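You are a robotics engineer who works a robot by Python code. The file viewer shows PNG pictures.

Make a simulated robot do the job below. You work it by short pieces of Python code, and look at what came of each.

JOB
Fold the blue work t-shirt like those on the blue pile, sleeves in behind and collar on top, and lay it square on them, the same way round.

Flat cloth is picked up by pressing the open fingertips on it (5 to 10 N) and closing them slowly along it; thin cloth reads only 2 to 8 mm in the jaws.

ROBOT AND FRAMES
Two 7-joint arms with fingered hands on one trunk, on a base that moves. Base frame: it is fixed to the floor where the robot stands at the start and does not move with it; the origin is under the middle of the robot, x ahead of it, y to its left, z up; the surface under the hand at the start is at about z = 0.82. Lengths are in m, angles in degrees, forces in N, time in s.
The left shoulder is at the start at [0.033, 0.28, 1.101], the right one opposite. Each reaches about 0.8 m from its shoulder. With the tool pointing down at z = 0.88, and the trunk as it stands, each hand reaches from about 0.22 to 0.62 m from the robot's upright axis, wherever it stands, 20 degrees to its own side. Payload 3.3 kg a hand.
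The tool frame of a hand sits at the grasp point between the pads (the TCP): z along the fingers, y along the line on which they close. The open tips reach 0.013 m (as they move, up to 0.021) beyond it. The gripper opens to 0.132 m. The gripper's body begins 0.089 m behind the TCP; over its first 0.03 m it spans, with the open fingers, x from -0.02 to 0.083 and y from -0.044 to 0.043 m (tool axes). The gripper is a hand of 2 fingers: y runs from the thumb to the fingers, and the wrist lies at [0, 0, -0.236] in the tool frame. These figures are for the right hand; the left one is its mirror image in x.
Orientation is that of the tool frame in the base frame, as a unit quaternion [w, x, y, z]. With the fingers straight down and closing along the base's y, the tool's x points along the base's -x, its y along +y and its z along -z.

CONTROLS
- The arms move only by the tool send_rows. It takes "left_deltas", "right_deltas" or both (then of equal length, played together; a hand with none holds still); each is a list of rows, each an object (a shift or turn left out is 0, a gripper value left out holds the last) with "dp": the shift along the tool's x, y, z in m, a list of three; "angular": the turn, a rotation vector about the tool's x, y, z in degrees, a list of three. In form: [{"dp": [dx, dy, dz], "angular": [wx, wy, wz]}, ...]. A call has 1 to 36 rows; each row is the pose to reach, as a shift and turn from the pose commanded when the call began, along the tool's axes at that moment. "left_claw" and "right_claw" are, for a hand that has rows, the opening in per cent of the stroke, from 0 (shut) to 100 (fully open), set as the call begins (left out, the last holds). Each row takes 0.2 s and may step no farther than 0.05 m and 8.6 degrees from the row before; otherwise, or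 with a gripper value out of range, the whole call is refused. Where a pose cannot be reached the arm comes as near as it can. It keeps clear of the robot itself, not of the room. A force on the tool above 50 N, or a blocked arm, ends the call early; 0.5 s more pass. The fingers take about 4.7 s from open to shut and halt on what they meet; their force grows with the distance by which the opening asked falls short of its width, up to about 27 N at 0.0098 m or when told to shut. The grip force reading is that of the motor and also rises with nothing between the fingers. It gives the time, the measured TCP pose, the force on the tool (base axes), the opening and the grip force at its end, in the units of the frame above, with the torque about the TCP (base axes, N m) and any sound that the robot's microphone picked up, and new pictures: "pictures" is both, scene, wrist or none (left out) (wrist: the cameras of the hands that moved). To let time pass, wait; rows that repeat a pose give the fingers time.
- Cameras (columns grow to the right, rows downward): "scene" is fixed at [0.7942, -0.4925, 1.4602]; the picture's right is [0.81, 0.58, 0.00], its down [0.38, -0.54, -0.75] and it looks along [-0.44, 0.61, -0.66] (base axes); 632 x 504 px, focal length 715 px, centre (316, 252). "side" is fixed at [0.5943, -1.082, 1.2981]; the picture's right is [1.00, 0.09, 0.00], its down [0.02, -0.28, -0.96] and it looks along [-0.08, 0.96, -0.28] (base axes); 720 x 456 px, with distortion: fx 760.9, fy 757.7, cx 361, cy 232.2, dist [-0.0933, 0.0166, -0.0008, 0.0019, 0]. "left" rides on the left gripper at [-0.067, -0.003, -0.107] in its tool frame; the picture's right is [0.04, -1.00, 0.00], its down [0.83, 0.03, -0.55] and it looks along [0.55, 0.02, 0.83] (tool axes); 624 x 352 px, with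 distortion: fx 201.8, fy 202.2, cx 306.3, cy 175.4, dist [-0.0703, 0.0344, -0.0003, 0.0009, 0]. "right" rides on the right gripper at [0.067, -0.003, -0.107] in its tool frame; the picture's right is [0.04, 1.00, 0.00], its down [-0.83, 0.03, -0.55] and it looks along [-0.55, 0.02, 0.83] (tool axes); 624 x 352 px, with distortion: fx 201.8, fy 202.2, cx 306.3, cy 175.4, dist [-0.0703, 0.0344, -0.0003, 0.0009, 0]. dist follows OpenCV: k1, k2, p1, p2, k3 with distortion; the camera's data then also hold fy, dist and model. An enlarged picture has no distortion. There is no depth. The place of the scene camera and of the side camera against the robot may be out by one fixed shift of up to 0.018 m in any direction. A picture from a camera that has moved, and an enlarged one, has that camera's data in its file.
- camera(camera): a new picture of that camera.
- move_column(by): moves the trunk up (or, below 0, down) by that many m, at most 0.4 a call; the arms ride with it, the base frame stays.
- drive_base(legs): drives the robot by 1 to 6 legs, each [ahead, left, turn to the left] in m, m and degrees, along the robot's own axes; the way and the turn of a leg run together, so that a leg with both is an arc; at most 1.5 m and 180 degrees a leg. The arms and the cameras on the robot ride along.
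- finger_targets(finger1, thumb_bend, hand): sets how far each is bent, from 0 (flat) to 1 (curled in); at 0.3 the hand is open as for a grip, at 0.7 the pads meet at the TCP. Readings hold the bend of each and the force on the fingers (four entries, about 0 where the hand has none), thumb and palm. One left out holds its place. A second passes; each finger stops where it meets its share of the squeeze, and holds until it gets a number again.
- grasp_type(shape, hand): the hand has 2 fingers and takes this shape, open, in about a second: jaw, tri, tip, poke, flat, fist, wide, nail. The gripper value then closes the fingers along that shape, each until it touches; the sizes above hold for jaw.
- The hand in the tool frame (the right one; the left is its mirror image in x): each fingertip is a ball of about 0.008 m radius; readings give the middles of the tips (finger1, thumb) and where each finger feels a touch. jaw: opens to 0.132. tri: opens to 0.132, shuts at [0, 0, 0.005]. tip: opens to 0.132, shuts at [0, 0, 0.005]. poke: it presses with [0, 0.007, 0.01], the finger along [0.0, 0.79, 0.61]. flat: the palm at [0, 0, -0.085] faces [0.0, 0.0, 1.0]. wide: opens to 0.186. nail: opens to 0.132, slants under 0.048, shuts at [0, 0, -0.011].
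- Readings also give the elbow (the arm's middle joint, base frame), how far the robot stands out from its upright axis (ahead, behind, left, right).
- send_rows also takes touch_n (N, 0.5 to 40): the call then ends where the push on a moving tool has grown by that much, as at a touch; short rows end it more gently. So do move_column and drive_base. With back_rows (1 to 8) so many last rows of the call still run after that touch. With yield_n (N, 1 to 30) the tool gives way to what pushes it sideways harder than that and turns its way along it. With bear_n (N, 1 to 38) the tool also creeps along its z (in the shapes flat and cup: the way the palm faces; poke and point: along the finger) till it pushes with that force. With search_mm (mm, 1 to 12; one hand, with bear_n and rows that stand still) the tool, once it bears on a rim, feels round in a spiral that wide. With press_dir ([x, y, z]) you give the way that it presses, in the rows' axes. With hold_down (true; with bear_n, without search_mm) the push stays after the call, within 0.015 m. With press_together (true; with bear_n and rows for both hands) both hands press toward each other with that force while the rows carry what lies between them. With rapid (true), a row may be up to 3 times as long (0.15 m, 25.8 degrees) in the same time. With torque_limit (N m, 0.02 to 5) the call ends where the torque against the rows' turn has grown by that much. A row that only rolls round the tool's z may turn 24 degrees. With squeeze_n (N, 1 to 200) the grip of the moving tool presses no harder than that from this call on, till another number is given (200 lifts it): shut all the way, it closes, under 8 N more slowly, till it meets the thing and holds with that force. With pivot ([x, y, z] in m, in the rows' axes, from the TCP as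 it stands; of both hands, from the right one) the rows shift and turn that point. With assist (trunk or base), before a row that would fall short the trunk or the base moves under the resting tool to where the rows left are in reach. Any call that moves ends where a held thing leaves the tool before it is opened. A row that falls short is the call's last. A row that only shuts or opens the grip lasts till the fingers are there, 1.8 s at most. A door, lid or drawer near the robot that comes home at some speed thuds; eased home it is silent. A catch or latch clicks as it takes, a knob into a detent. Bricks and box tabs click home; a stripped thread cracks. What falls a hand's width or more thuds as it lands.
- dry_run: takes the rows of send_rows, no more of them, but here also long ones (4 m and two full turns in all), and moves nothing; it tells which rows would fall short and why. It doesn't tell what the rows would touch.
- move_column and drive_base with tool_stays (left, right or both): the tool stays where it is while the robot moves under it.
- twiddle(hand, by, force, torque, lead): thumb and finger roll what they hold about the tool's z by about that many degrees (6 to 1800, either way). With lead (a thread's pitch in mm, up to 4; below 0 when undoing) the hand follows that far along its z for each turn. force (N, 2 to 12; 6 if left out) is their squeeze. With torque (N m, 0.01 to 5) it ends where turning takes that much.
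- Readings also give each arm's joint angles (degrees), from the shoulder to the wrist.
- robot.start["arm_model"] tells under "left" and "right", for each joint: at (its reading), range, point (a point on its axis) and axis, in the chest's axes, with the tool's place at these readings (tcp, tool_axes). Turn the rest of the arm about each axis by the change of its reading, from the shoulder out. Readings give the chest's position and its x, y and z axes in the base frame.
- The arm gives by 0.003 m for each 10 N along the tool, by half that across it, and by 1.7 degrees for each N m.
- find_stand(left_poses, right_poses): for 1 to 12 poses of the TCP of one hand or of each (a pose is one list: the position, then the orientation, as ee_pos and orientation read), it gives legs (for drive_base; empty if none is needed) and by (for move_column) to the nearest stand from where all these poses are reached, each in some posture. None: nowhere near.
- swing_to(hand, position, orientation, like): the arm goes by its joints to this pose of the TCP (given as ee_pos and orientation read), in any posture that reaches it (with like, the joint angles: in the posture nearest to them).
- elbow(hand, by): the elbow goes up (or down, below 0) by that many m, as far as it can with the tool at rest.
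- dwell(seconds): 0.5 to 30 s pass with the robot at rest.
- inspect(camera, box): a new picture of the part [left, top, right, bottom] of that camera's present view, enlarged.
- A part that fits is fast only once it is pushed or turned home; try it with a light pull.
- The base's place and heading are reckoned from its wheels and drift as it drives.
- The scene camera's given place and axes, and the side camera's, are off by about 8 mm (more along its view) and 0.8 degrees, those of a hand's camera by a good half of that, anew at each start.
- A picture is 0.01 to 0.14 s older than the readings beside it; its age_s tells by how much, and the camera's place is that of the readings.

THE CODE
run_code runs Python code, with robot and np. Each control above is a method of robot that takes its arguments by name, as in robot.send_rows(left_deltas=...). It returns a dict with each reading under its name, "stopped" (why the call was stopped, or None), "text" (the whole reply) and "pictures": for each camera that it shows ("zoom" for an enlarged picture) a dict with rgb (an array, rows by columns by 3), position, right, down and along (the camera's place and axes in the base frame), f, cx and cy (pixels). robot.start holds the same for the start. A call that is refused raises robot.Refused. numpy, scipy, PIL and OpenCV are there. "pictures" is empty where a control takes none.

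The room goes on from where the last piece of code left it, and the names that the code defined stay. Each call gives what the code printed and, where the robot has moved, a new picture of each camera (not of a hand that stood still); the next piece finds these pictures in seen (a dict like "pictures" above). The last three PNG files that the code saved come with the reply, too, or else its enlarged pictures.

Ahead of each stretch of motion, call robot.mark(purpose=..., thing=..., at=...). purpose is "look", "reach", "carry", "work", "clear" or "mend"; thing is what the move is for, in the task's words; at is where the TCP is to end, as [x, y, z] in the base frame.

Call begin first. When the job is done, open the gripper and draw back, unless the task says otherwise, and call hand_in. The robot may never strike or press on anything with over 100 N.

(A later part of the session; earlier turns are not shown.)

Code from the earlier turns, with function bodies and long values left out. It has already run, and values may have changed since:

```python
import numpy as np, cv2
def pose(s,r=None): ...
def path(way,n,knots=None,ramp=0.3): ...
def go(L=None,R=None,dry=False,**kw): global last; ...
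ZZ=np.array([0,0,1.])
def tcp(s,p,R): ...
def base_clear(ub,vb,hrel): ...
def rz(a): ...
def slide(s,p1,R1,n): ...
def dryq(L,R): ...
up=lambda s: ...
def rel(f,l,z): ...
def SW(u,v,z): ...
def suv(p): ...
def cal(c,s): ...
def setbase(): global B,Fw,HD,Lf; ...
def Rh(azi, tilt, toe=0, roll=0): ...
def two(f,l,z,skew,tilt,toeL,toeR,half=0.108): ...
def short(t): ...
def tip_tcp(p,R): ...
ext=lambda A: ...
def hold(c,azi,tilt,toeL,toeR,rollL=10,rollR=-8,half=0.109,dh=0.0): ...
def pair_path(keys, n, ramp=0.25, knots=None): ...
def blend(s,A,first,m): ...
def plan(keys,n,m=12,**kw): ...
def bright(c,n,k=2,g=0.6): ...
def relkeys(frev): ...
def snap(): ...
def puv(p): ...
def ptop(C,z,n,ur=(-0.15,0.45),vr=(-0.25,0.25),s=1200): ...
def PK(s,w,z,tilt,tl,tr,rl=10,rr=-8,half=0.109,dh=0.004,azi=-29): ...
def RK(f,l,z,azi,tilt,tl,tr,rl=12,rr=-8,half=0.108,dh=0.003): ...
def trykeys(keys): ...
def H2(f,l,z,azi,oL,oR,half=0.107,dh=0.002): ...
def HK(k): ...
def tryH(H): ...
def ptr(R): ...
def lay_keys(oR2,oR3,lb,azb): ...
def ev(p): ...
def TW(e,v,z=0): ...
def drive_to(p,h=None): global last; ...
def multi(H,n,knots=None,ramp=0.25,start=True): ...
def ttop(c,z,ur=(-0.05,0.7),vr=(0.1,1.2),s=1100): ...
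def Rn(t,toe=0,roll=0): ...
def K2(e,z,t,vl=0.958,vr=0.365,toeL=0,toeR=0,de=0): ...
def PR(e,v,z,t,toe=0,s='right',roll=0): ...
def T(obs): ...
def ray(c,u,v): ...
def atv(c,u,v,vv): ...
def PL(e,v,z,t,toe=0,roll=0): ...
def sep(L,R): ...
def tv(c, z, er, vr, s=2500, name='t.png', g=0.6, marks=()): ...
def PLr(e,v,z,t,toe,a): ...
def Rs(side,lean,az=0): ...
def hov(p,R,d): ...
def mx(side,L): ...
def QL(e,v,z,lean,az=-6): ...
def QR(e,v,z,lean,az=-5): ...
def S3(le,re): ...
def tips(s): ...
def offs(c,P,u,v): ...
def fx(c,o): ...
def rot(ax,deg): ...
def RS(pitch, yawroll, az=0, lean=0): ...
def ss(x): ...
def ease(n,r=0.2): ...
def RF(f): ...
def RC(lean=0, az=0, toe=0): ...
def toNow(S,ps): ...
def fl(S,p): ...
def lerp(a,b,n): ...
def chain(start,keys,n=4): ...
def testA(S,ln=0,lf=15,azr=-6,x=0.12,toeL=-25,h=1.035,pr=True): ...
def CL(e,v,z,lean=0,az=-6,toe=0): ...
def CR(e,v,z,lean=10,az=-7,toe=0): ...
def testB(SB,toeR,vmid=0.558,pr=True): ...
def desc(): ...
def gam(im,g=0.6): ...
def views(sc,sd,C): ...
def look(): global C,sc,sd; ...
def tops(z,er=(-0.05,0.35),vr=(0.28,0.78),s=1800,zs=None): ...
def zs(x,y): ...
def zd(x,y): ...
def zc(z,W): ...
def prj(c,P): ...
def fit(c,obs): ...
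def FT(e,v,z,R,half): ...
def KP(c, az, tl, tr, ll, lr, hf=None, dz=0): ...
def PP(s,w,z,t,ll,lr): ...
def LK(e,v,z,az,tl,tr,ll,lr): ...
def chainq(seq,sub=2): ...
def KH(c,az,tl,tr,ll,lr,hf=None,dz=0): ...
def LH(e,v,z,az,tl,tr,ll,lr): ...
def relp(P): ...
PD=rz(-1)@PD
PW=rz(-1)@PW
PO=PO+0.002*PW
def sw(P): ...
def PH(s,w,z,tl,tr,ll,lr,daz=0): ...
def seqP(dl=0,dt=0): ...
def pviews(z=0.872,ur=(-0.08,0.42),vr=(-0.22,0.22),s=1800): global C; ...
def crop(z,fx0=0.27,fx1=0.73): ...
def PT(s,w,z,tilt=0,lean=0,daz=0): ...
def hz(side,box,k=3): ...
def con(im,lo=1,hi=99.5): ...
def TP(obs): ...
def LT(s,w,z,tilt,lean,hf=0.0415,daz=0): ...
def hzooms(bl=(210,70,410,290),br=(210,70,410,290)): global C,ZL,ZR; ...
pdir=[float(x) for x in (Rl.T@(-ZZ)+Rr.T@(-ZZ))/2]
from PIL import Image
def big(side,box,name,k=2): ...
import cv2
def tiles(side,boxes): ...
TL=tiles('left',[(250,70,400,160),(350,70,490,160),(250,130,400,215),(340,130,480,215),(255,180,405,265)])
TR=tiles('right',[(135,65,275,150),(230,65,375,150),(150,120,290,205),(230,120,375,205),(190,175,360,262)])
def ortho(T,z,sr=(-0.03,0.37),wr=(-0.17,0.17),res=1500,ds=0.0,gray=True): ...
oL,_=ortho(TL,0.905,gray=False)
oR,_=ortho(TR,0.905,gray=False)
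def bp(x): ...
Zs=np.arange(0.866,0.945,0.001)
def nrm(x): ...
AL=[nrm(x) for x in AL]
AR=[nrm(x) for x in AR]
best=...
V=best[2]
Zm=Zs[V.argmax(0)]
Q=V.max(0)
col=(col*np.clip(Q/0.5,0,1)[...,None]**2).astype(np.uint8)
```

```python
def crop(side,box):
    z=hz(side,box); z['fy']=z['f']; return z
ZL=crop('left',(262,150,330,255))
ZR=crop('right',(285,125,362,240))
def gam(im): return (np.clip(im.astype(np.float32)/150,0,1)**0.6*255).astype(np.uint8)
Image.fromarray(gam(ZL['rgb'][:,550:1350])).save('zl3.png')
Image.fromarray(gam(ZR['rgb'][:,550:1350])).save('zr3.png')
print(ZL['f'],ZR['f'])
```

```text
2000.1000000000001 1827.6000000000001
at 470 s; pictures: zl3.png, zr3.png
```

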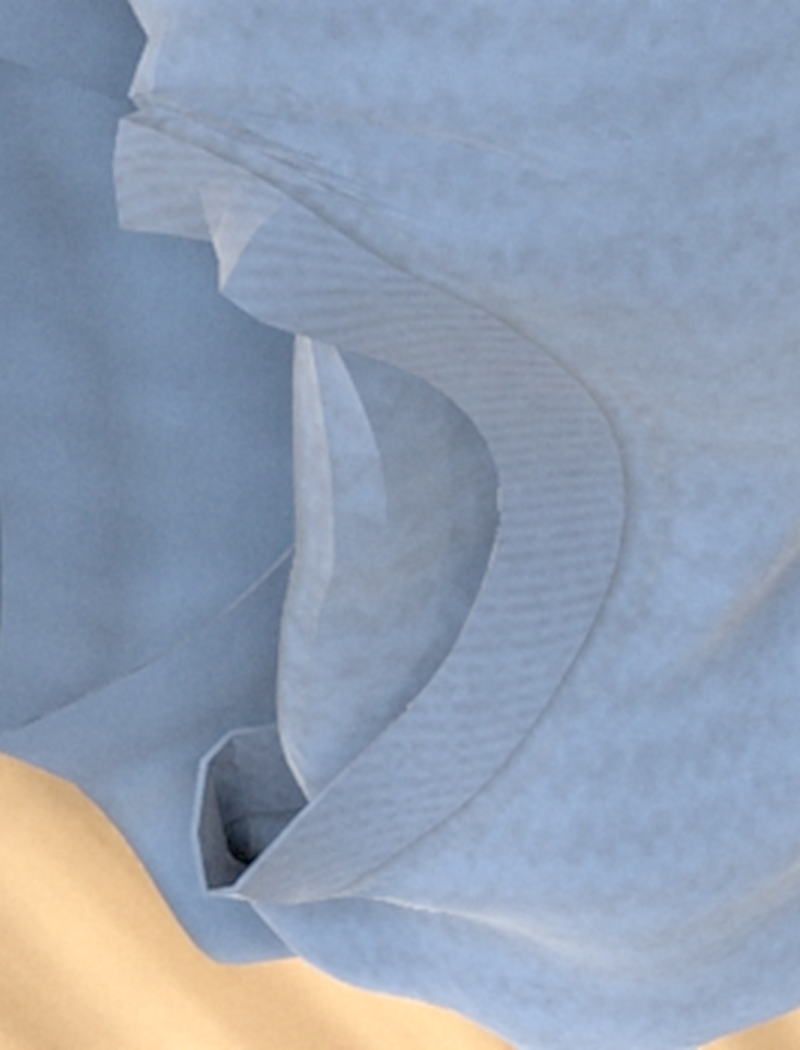

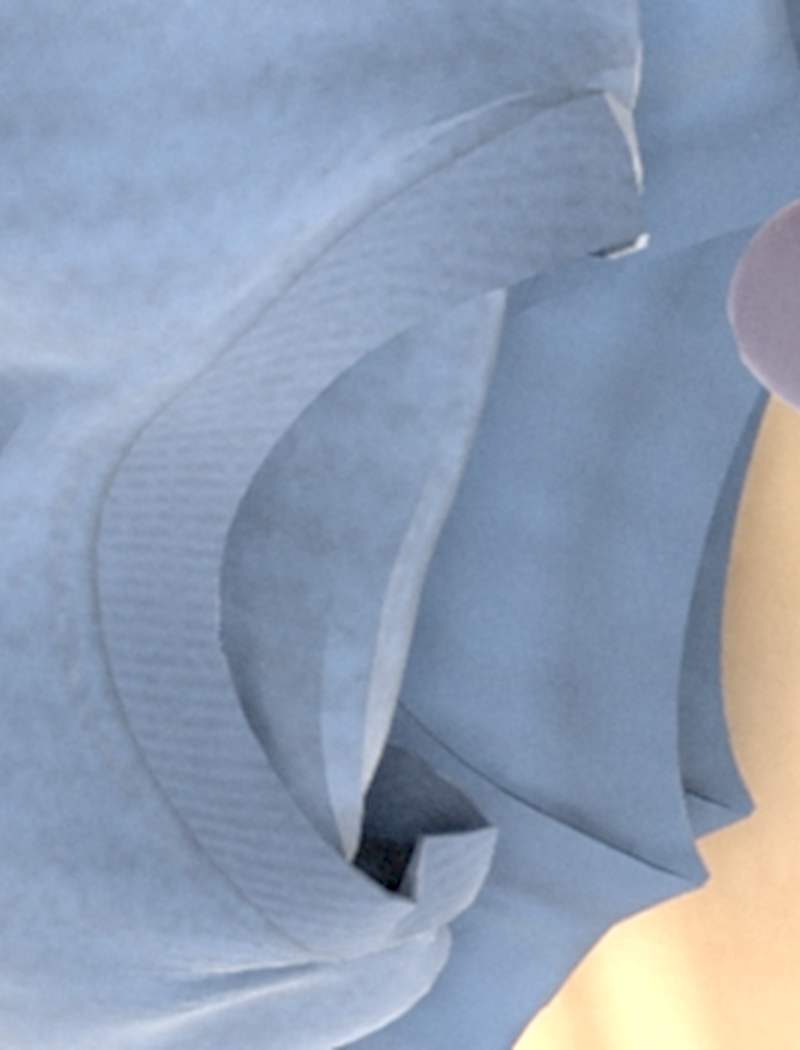

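```python
def ray(t,u,v):
    d=np.array(t['along'])+np.array(t['right'])*(u-t['cx'])/t['f']+np.array(t['down'])*(v-t['cy'])/t['f']
    return np.array(t['position']),d/np.linalg.norm(d)
def onz(t,u,v,z):
    o,d=ray(t,u+550,v); return sw(o+d*(z-o[2])/d[2])
def tri(a,b):
    A=np.zeros((3,3)); B=np.zeros(3); R=[ray(ZL,a[0]+550,a[1]),ray(ZR,b[0]+550,b[1])]
    for o,d in R:
        M=np.eye(3)-np.outer(d,d); A+=M; B+=M@o
    P=np.linalg.solve(A,B)
    return sw(P), round(float(np.linalg.norm(np.cross(P-R[0][0],R[0][1]))),4)
print('cams',sw(np.array(ZL['position'])),sw(np.array(ZR['position'])))
print('right loop under-part',[onz(ZL,*p,0.879) for p in [(230,730),(275,725),(200,765),(240,845),(300,800)]])
print('left loop under-part',[onz(ZR,*p,0.879) for p in [(390,745),(440,775),(495,828),(365,800),(385,865)]])
print('right tip top',tri((240,893),(600,257)),tri((205,890),(645,235)))
print('left tip top',tri((220,290),(412,900)),tri((213,240),(420,835)),tri((120,228),(495,828)))
print('back fold', onz(ZL,295,500,0.887),onz(ZR,440,530,0.887), onz(ZL,280,720,0.887), onz(ZR,360,830,0.887))
print('front band inner',tri((498,500),(220,600)))
print('pile collar tips',onz(ZR,705,880,0.872),onz(ZR,750,808,0.86), onz(ZL,0,752,0.872))
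print(tips('left'),tips('right'))
print([sw(p) for p in tips('left')],[sw(p) for p in tips('right')])
```

```text
cams [0.024 0.194 1.134] [ 0.023 -0.185  1.128]
right loop under-part [array([ 0.037, -0.065,  0.879]), array([ 0.045, -0.066,  0.879]), array([ 0.031, -0.072,  0.879]), array([ 0.035, -0.094,  0.879]), array([ 0.047, -0.086,  0.879])]
left loop under-part [array([0.052, 0.042, 0.879]), array([0.043, 0.046, 0.879]), array([0.031, 0.056, 0.879]), array([0.056, 0.056, 0.879]), array([0.05 , 0.072, 0.879])]
right tip top (array([ 0.031, -0.075,  0.906]), 0.0015) (array([ 0.026, -0.077,  0.901]), 0.0014)
left tip top (array([0.043, 0.047, 0.91 ]), 0.0007) (array([0.044, 0.046, 0.896]), 0.0006) (array([0.032, 0.046, 0.889]), 0.0008)
back fold [ 0.052 -0.01   0.887] [ 0.048 -0.014  0.887] [ 0.045 -0.057  0.887] [0.055 0.056 0.887]
front band inner (array([ 0.08 , -0.004,  0.905]), 0.0009)
pile collar tips [-0.008  0.064  0.872] [-0.014  0.055  0.86 ] [-0.003 -0.064  0.872]
[array([ 0.56906297, -0.64166189,  1.00896096]), array([ 0.63849848, -0.68150178,  1.03090524])] [array([ 0.44113011, -0.85950212,  1.00829929]), array([ 0.51064984, -0.89964437,  1.03091381])]
[array([0.011, 0.125, 1.009]), array([0.091, 0.125, 1.031])] [array([ 0.009, -0.127,  1.008]), array([ 0.089, -0.127,  1.031])]
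at 470 s; pictures: none, as the robot has not moved
```

```python
Rw=PT(0.04,-0.20,1.03,20,0)
for dz in (-45,-55,-65):
    seq=[(LT(0.02,0.02,0.96,35,0,daz=dz*0.7),Rw),(LT(0.033,-0.045,0.894,42,0,daz=dz),Rw),(LT(0.042,-0.078,0.890,42,0,daz=dz),Rw),(LT(0.005,-0.075,0.888,42,0,daz=dz),Rw)]
    print(dz,chainq(seq,3)[:600]); print()
Lw_=PT(0.04,0.19,1.03,20,0)
for dz in (45,60,70):
    seq=[(Lw_,LT(0.02,-0.04,0.96,35,0,daz=dz*0.7)),(Lw_,LT(0.037,0.02,0.894,42,0,daz=dz)),(Lw_,LT(0.05,0.056,0.890,42,0,daz=dz)),(Lw_,LT(0.008,0.058,0.888,42,0,daz=dz))]
    print(dz,chainq(seq,3)[:600]); print()
print(pdir, LT(0.033,-0.045,0.894,42,0,daz=-55)[1].T@np.array([0,0,-1.]), LT(0.033,-0.045,0.894,42,0,daz=55)[1].T@np.array([0,0,-1.]))
```

```text
-45 every row is in reach

-55 every row is in reach

-65 every row is in reach

45 every row is in reach

60 every row is in reach

70 every row is in reach

[-8.914521214042903e-06, 0.6705733637903766, 0.7406090020575363] [-6.76605334e-05  6.69130603e-01  7.43144825e-01] [-6.76605334e-05  6.69130603e-01  7.43144825e-01]
at 470 s; pictures: scene, side
```

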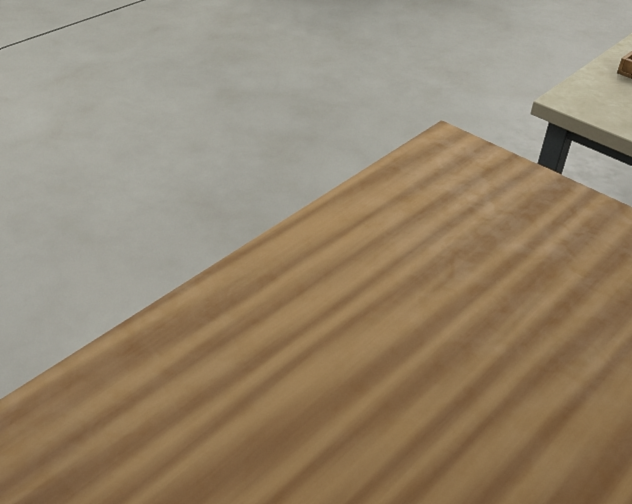

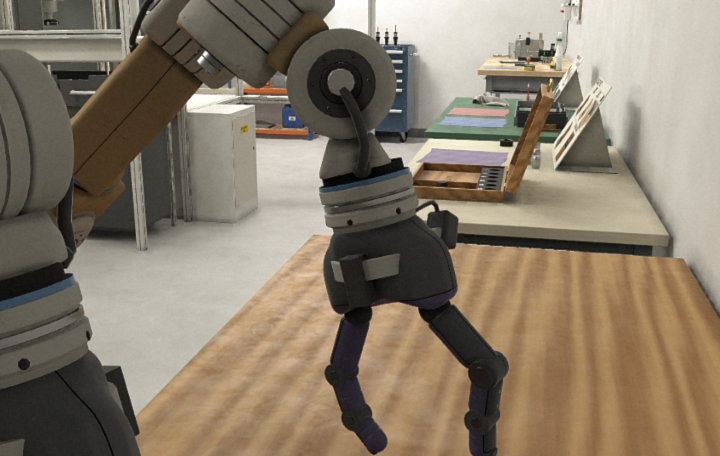

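```python
T0=38
A=LT(0.031,-0.050,0.895,T0,0,daz=-55)
robot.mark(purpose='reach',thing='blue work t-shirt',at=[float(x) for x in A[0]])
L,R=multi([(LT(0.012,0.02,0.965,30,0,daz=-35),PT(0.043,-0.18,1.028,19,0)),(LT(0.022,-0.036,0.912,T0,0,daz=-55),Rw),(A,Rw)],16)
print(dryq(L,R))
go(L,R)
print([sw(p) for p in tips('left')])
C=snap()
z=crop('left',(170,90,370,270))
Image.fromarray(gam(z['rgb'][:,300:1570])).save('zl3.png')
z2=crop('right',(260,110,400,260))
Image.fromarray(gam(z2['rgb'][:,400:1470])).save('zr3.png')
```

```text
every row is in reach
t 474.0 stopped None
left [0.5006, -0.8326, 0.9247] z [ 0.05 -0.61 -0.79] F [0.0, -0.3, 0.1] w 0.0669 g 0.0 tips [[-0.0002, 0.0408, 0.0044], [-0.0007, -0.0422, 0.0053]] q [118.0, 11.4, -112.2, 92.6, -35.1, 8.7, -62.8]
right [0.4299, -0.9378, 1.0342] z [ 0.3  -0.17 -0.94] F [0.9, 0.6, -0.5] w 0.0667 g 0.2 tips [[-0.0002, 0.0423, 0.0048], [0.0001, -0.0411, 0.0044]] q [146.8, 11.3, -116.7, 96.5, -70.0, 29.7, 0.4]
base [0.067, -0.6251, -21.2] chest [0.0817, -0.6333, 1.1002] [0.9303, -0.3611, -0.0642]
[array([ 0.03 , -0.05 ,  0.896]), array([ 0.069, -0.104,  0.946])]
at 474 s; pictures: scene, right, left, side, zl3.png, zr3.png
```

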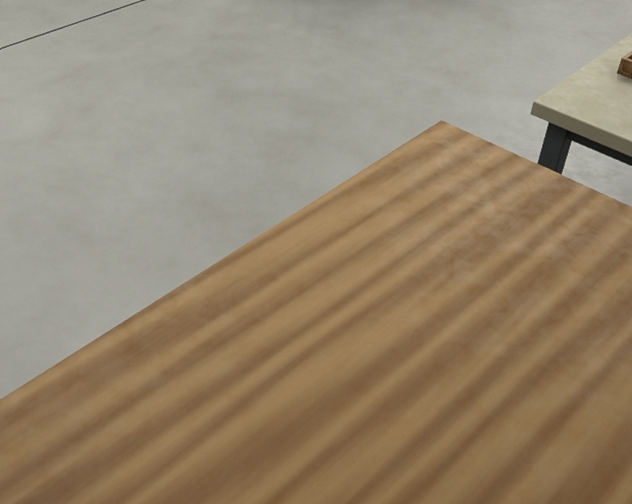

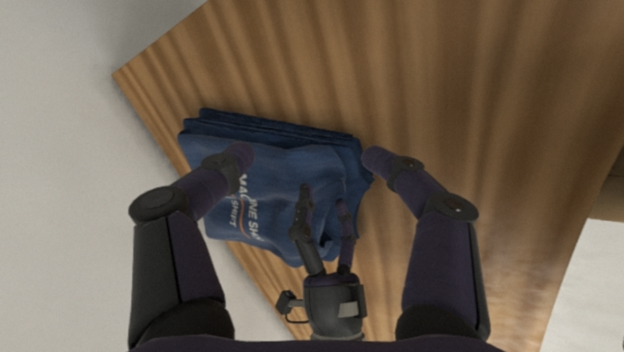

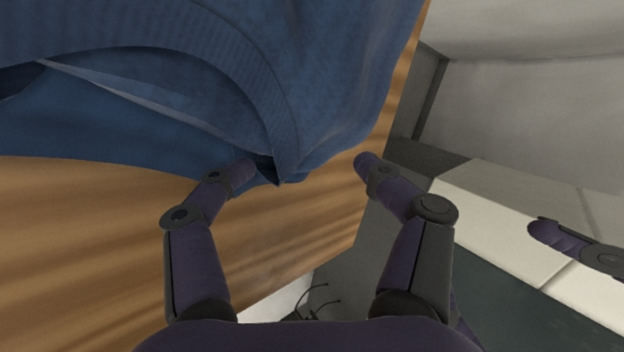

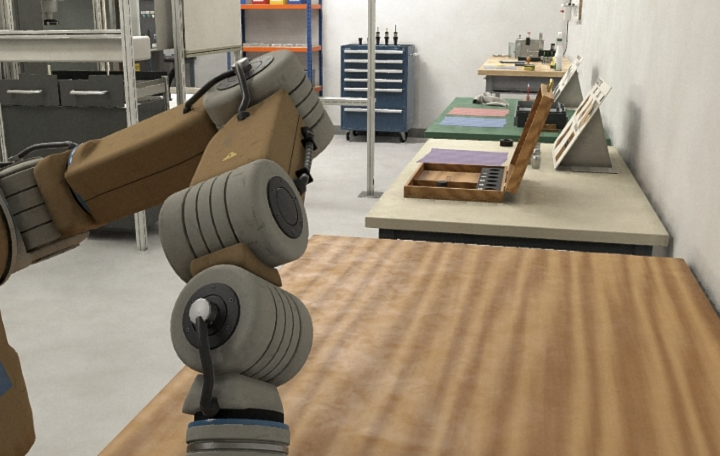

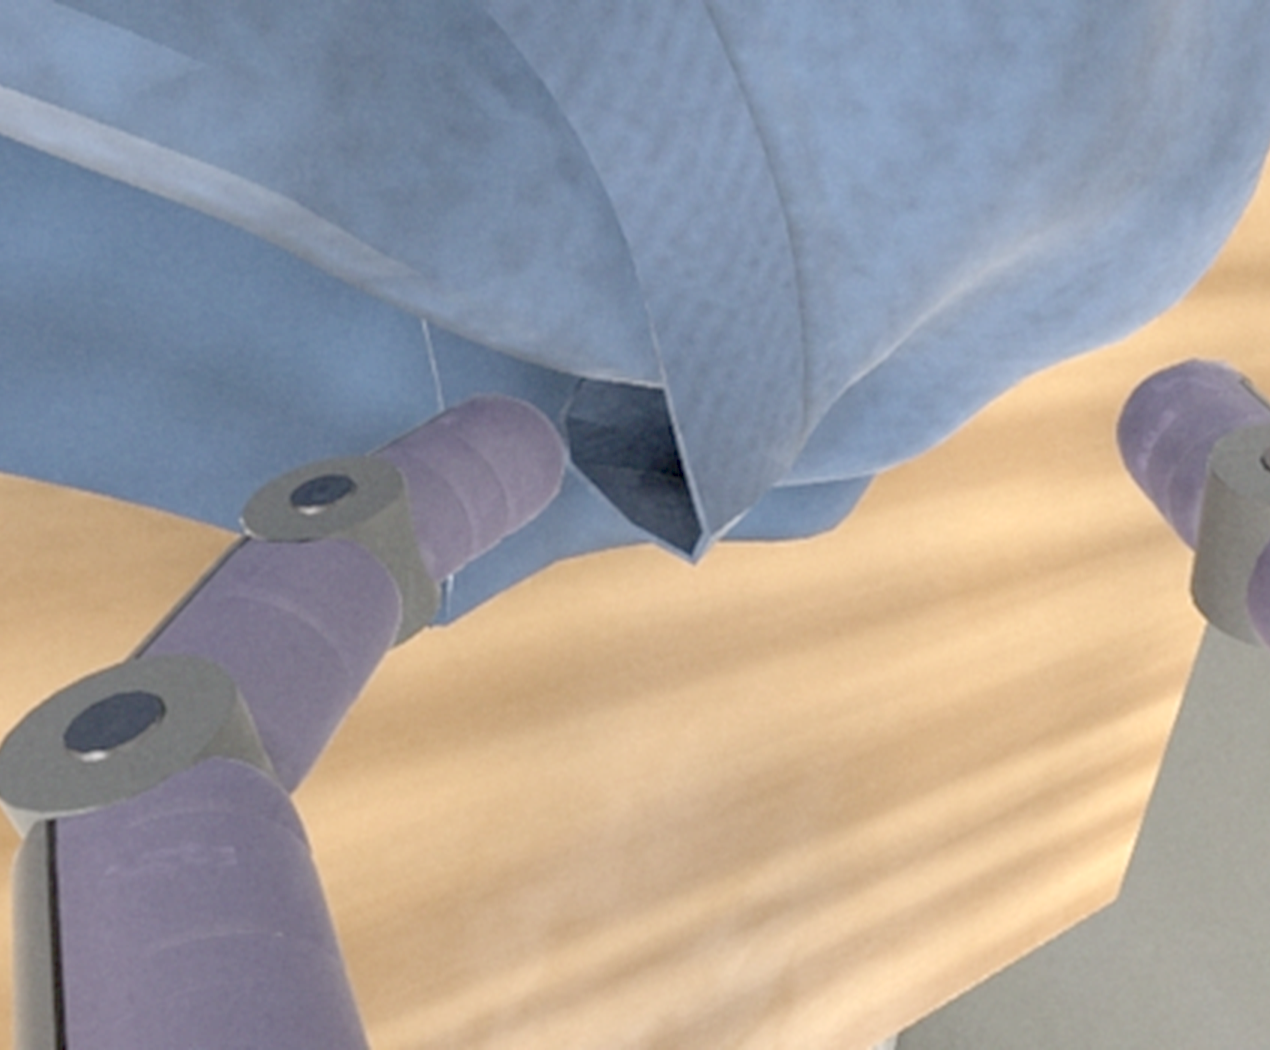

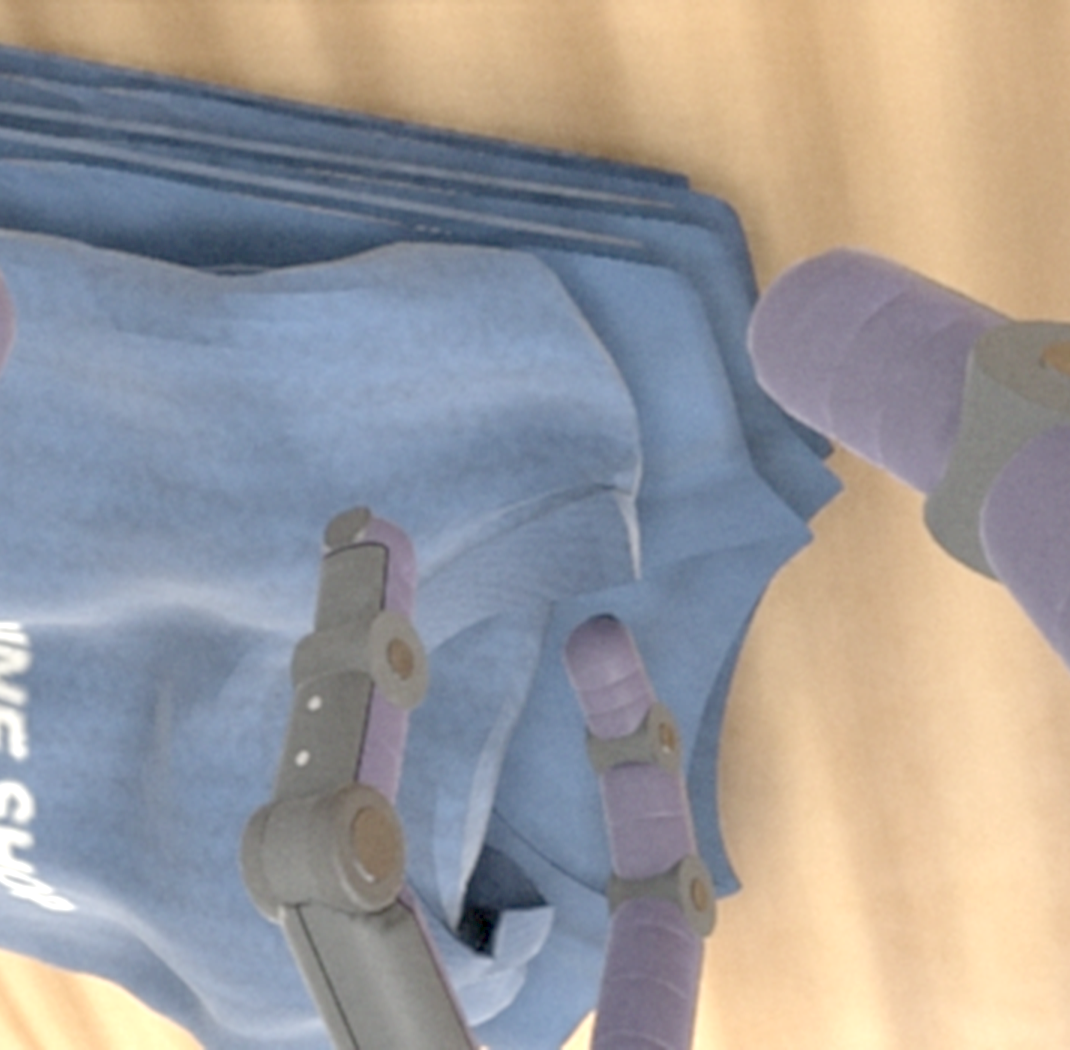

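```python
pd0=[0,float(np.sin(np.radians(T0))),float(np.cos(np.radians(T0)))]
B=LT(0.039,-0.079,0.891,T0,0,daz=-55)
E=LT(0.005,-0.075,0.889,T0,0,daz=-55)
robot.mark(purpose='work',thing='blue work t-shirt',at=[float(x) for x in E[0]])
go(path([pose('left'),LT(0.037,-0.064,0.893,T0,0,daz=-55),B],5),None)
print([sw(p) for p in tips('left')])
z=crop('left',(170,90,370,270))
Image.fromarray(gam(z['rgb'][:,300:1570])).save('zl3.png')
z2=crop('right',(260,110,400,260))
Image.fromarray(gam(z2['rgb'][:,400:1470])).save('zr3.png')
```

```text
t 475.4 stopped None
left [0.4941, -0.8624, 0.9205] z [ 0.06 -0.61 -0.79] F [0.2, 0.0, 0.0] w 0.0669 g 0.0 tips [[-0.0002, 0.0408, 0.0044], [-0.0007, -0.0422, 0.0053]] q [116.7, 5.5, -111.6, 87.1, -35.4, 8.6, -62.2]
right [0.4299, -0.9372, 1.034] z [ 0.3  -0.17 -0.94] F [1.0, 0.5, -0.4] w 0.0667 g 0.0 tips [[-0.0002, 0.0423, 0.0048], [0.0001, -0.0411, 0.0044]] q [146.8, 11.2, -116.7, 96.6, -70.0, 29.7, 0.5]
base [0.067, -0.6251, -21.2] chest [0.0817, -0.6336, 1.1002] [0.9303, -0.361, -0.0643]
[array([ 0.04 , -0.079,  0.892]), array([ 0.078, -0.133,  0.942])]
at 475 s; pictures: scene, left, side, zl3.png, zr3.png
```

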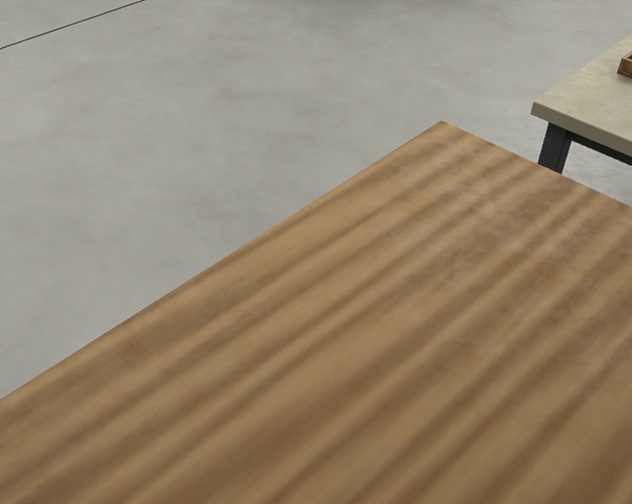

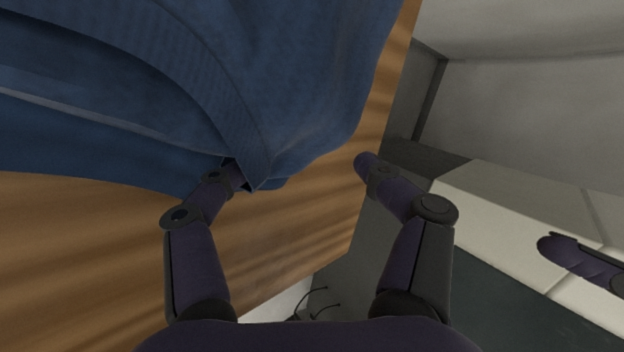

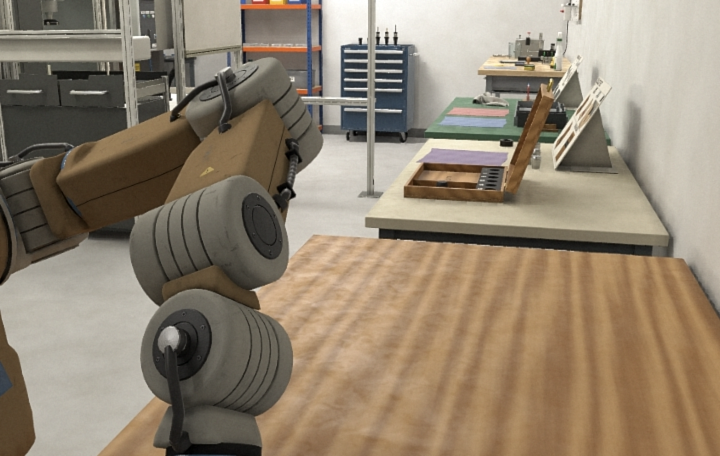

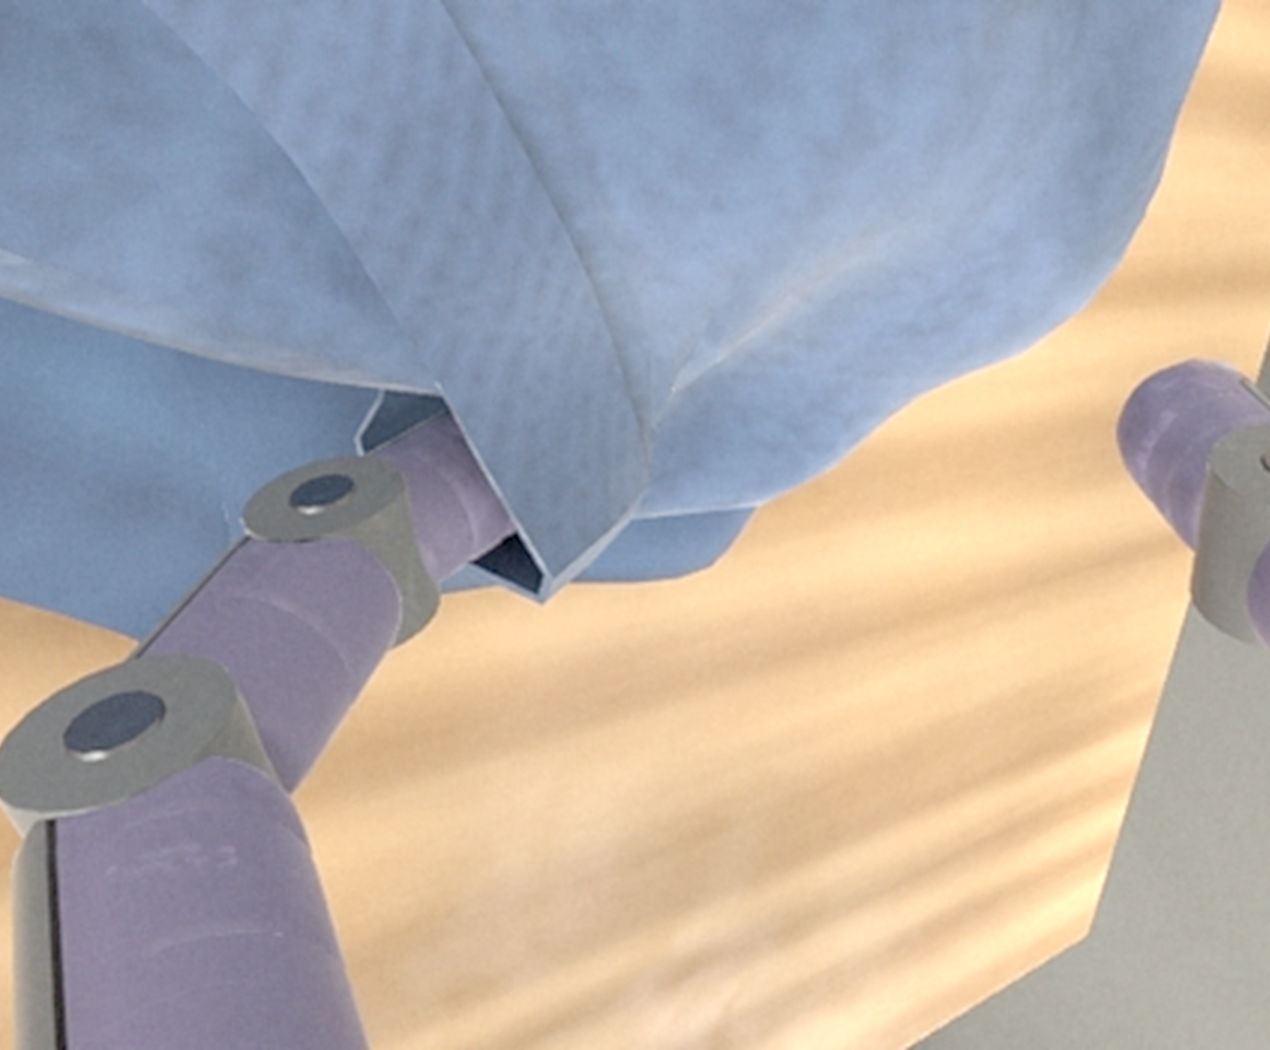

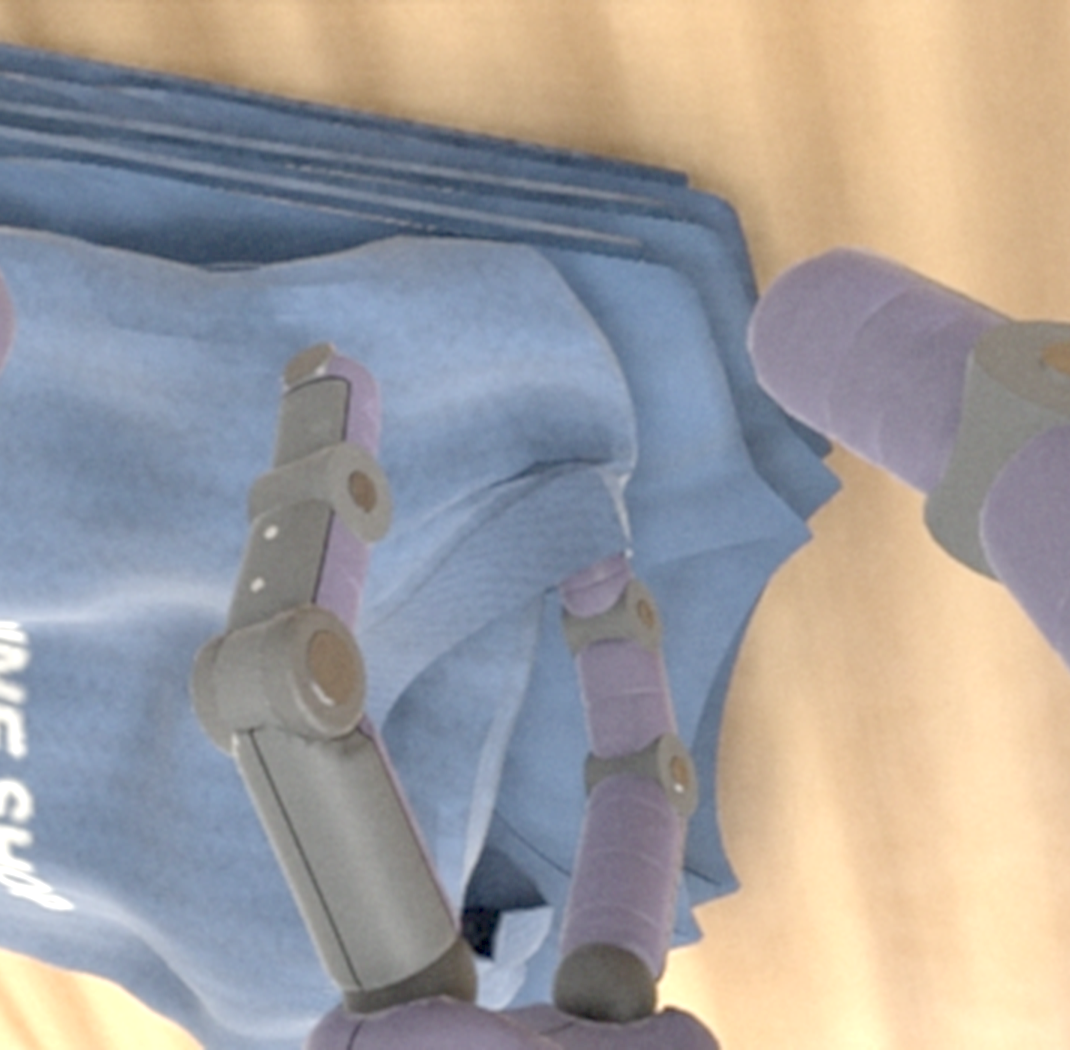

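```python
p0=pose('left')
pa=(p0[0]-0.003*ZZ,p0[1]); pb=(pa[0]-0.034*PD+0.003*PW,p0[1])
L=[pa,pa]+path([pa,pb],9)
go(L,None,bear_n=3,press_dir=pd0)
print([sw(p) for p in tips('left')])
z=crop('left',(170,90,370,270))
Image.fromarray(gam(z['rgb'][:,300:1570])).save('zl3.png')
z2=crop('right',(260,110,400,260))
Image.fromarray(gam(z2['rgb'][:,400:1470])).save('zr3.png')
```

```text
t 478.1 stopped None
left [0.467, -0.8434, 0.9167] z [ 0.06 -0.62 -0.79] F [2.0, -1.8, 4.0] w 0.0655 g 0.0 tips [[0.0002, 0.0402, 0.0054], [-0.0007, -0.0422, 0.0053]] q [117.5, 8.8, -110.3, 97.5, -36.4, 2.5, -58.5]
right [0.4298, -0.9372, 1.0339] z [ 0.3  -0.17 -0.94] F [1.0, 0.6, 0.0] w 0.0667 g 0.1 tips [[-0.0002, 0.0423, 0.0048], [0.0001, -0.0411, 0.0044]] q [146.7, 11.2, -116.7, 96.6, -70.0, 29.7, 0.5]
base [0.067, -0.6251, -21.2] chest [0.0816, -0.6336, 1.1002] [0.9303, -0.3611, -0.0642]
[array([ 0.007, -0.077,  0.888]), array([ 0.045, -0.13 ,  0.939])]
at 479 s; pictures: scene, left, side, zl3.png, zr3.png
```

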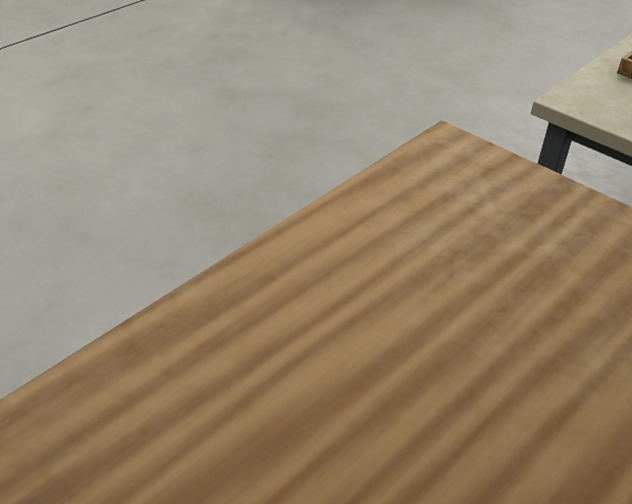

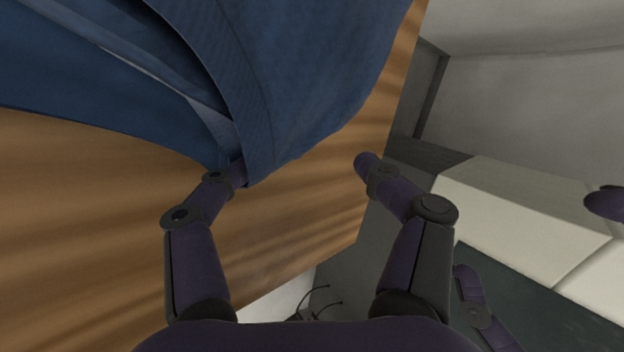

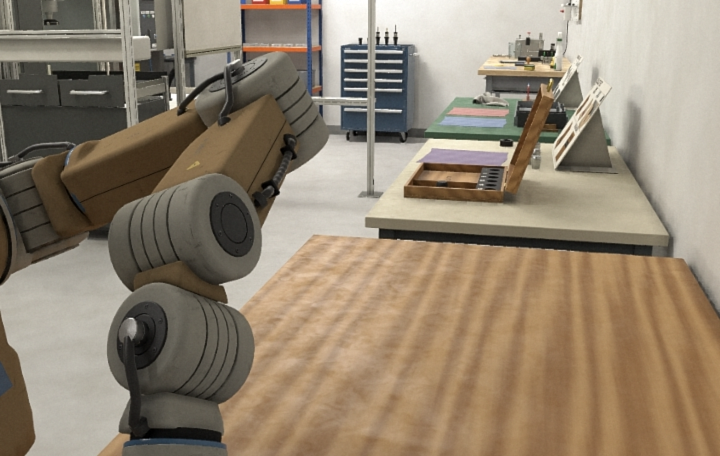

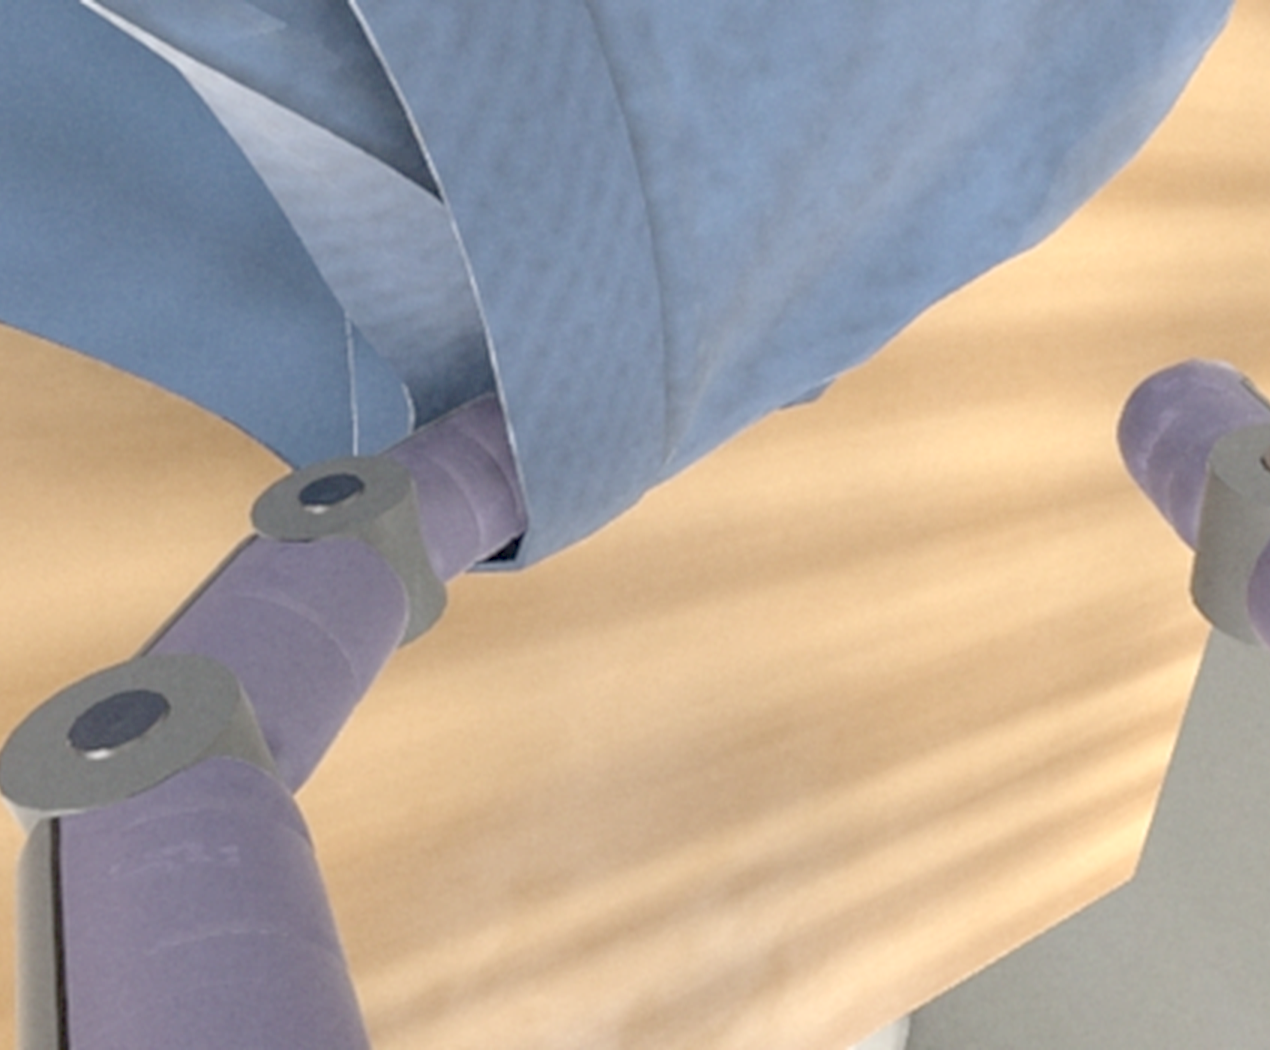

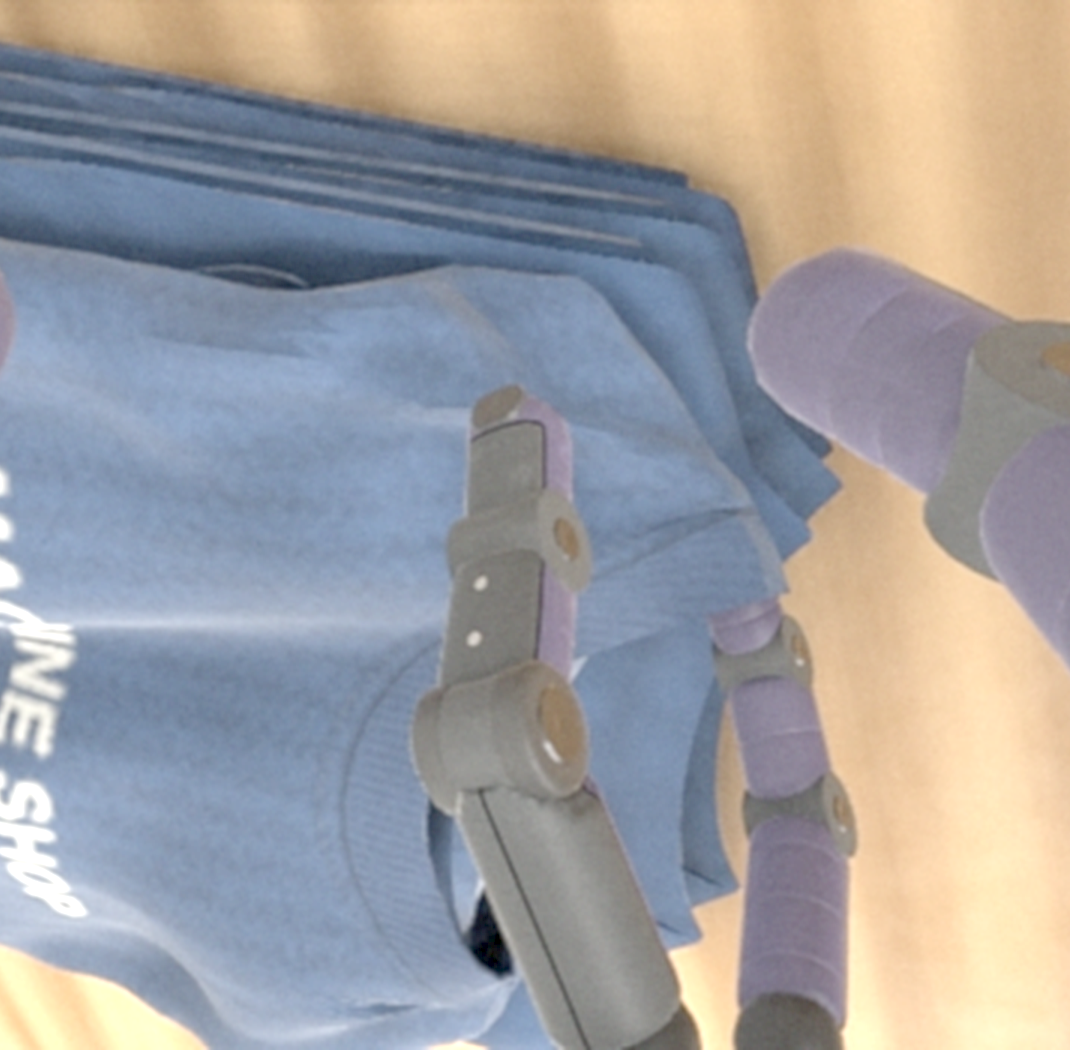

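```python
p0=pose('left')
w1=(p0[0]+0.004*ZZ+0.004*PW,p0[1])
w2=(p0[0]+0.010*ZZ+0.032*PW-0.006*PD,p0[1])
w3=LT(0.0,0.05,0.965,30,0,daz=-35)
A=LT(0.018,0.005,0.925,T0,0,daz=60)
n=26
L=path([p0,w1,w2,w3,Lw_,Lw_],n,[0,0.06,0.17,0.40,0.75,1.0],0.15)
r0=pose('right')
R=path([r0,r0,LT(0.005,-0.08,0.985,30,0,daz=35),A],n,[0,0.33,0.68,1.0],0.15)
print(mx(L),mx(R)) if False else None
print(dryq(L,R))
print([round(float(np.linalg.norm(a[0]-b[0])),3) for a,b in zip(L,R)])
robot.mark(purpose='reach',thing='blue work t-shirt',at=[float(x) for x in A[0]])
go(L,R)
print([sw(p) for p in tips('right')])
ZL=crop('left',(235,150,395,290))
Image.fromarray(gam(ZL['rgb'][:,300:1570])).save('zl3.png')
ZR=crop('right',(270,70,470,250))
Image.fromarray(gam(ZR['rgb'][:,300:1570])).save('zr3.png')
```

```text
every row is in reach
[0.154, 0.154, 0.155, 0.159, 0.168, 0.176, 0.184, 0.194, 0.208, 0.22, 0.226, 0.23, 0.233, 0.236, 0.238, 0.24, 0.24, 0.238, 0.227, 0.216, 0.205, 0.195, 0.188, 0.183, 0.18, 0.178]
t 488.7 stopped None
left [0.6256, -0.5979, 1.0324] z [ 0.29 -0.17 -0.94] F [0.1, -0.2, 0.1] w 0.0672 g 0.1 tips [[0.0007, 0.0416, 0.0047], [-0.0007, -0.0422, 0.0053]] q [139.3, 22.2, -117.9, 83.1, -72.7, 27.7, -38.8]
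right [0.5402, -0.7348, 0.9538] z [ 0.53  0.3  -0.79] F [0.3, 0.0, -1.6] w 0.0667 g 0.1 tips [[-0.0002, 0.0423, 0.0048], [0.0001, -0.0411, 0.0044]] q [128.3, -0.4, -117.2, 90.6, -34.1, 6.9, -39.8]
base [0.067, -0.6251, -21.2] chest [0.0823, -0.6324, 1.0995] [0.9303, -0.3611, -0.0646]
[array([0.017, 0.004, 0.924]), array([0.05 , 0.061, 0.975])]
at 489 s; pictures: scene, right, left, side, zl3.png, zr3.png
```

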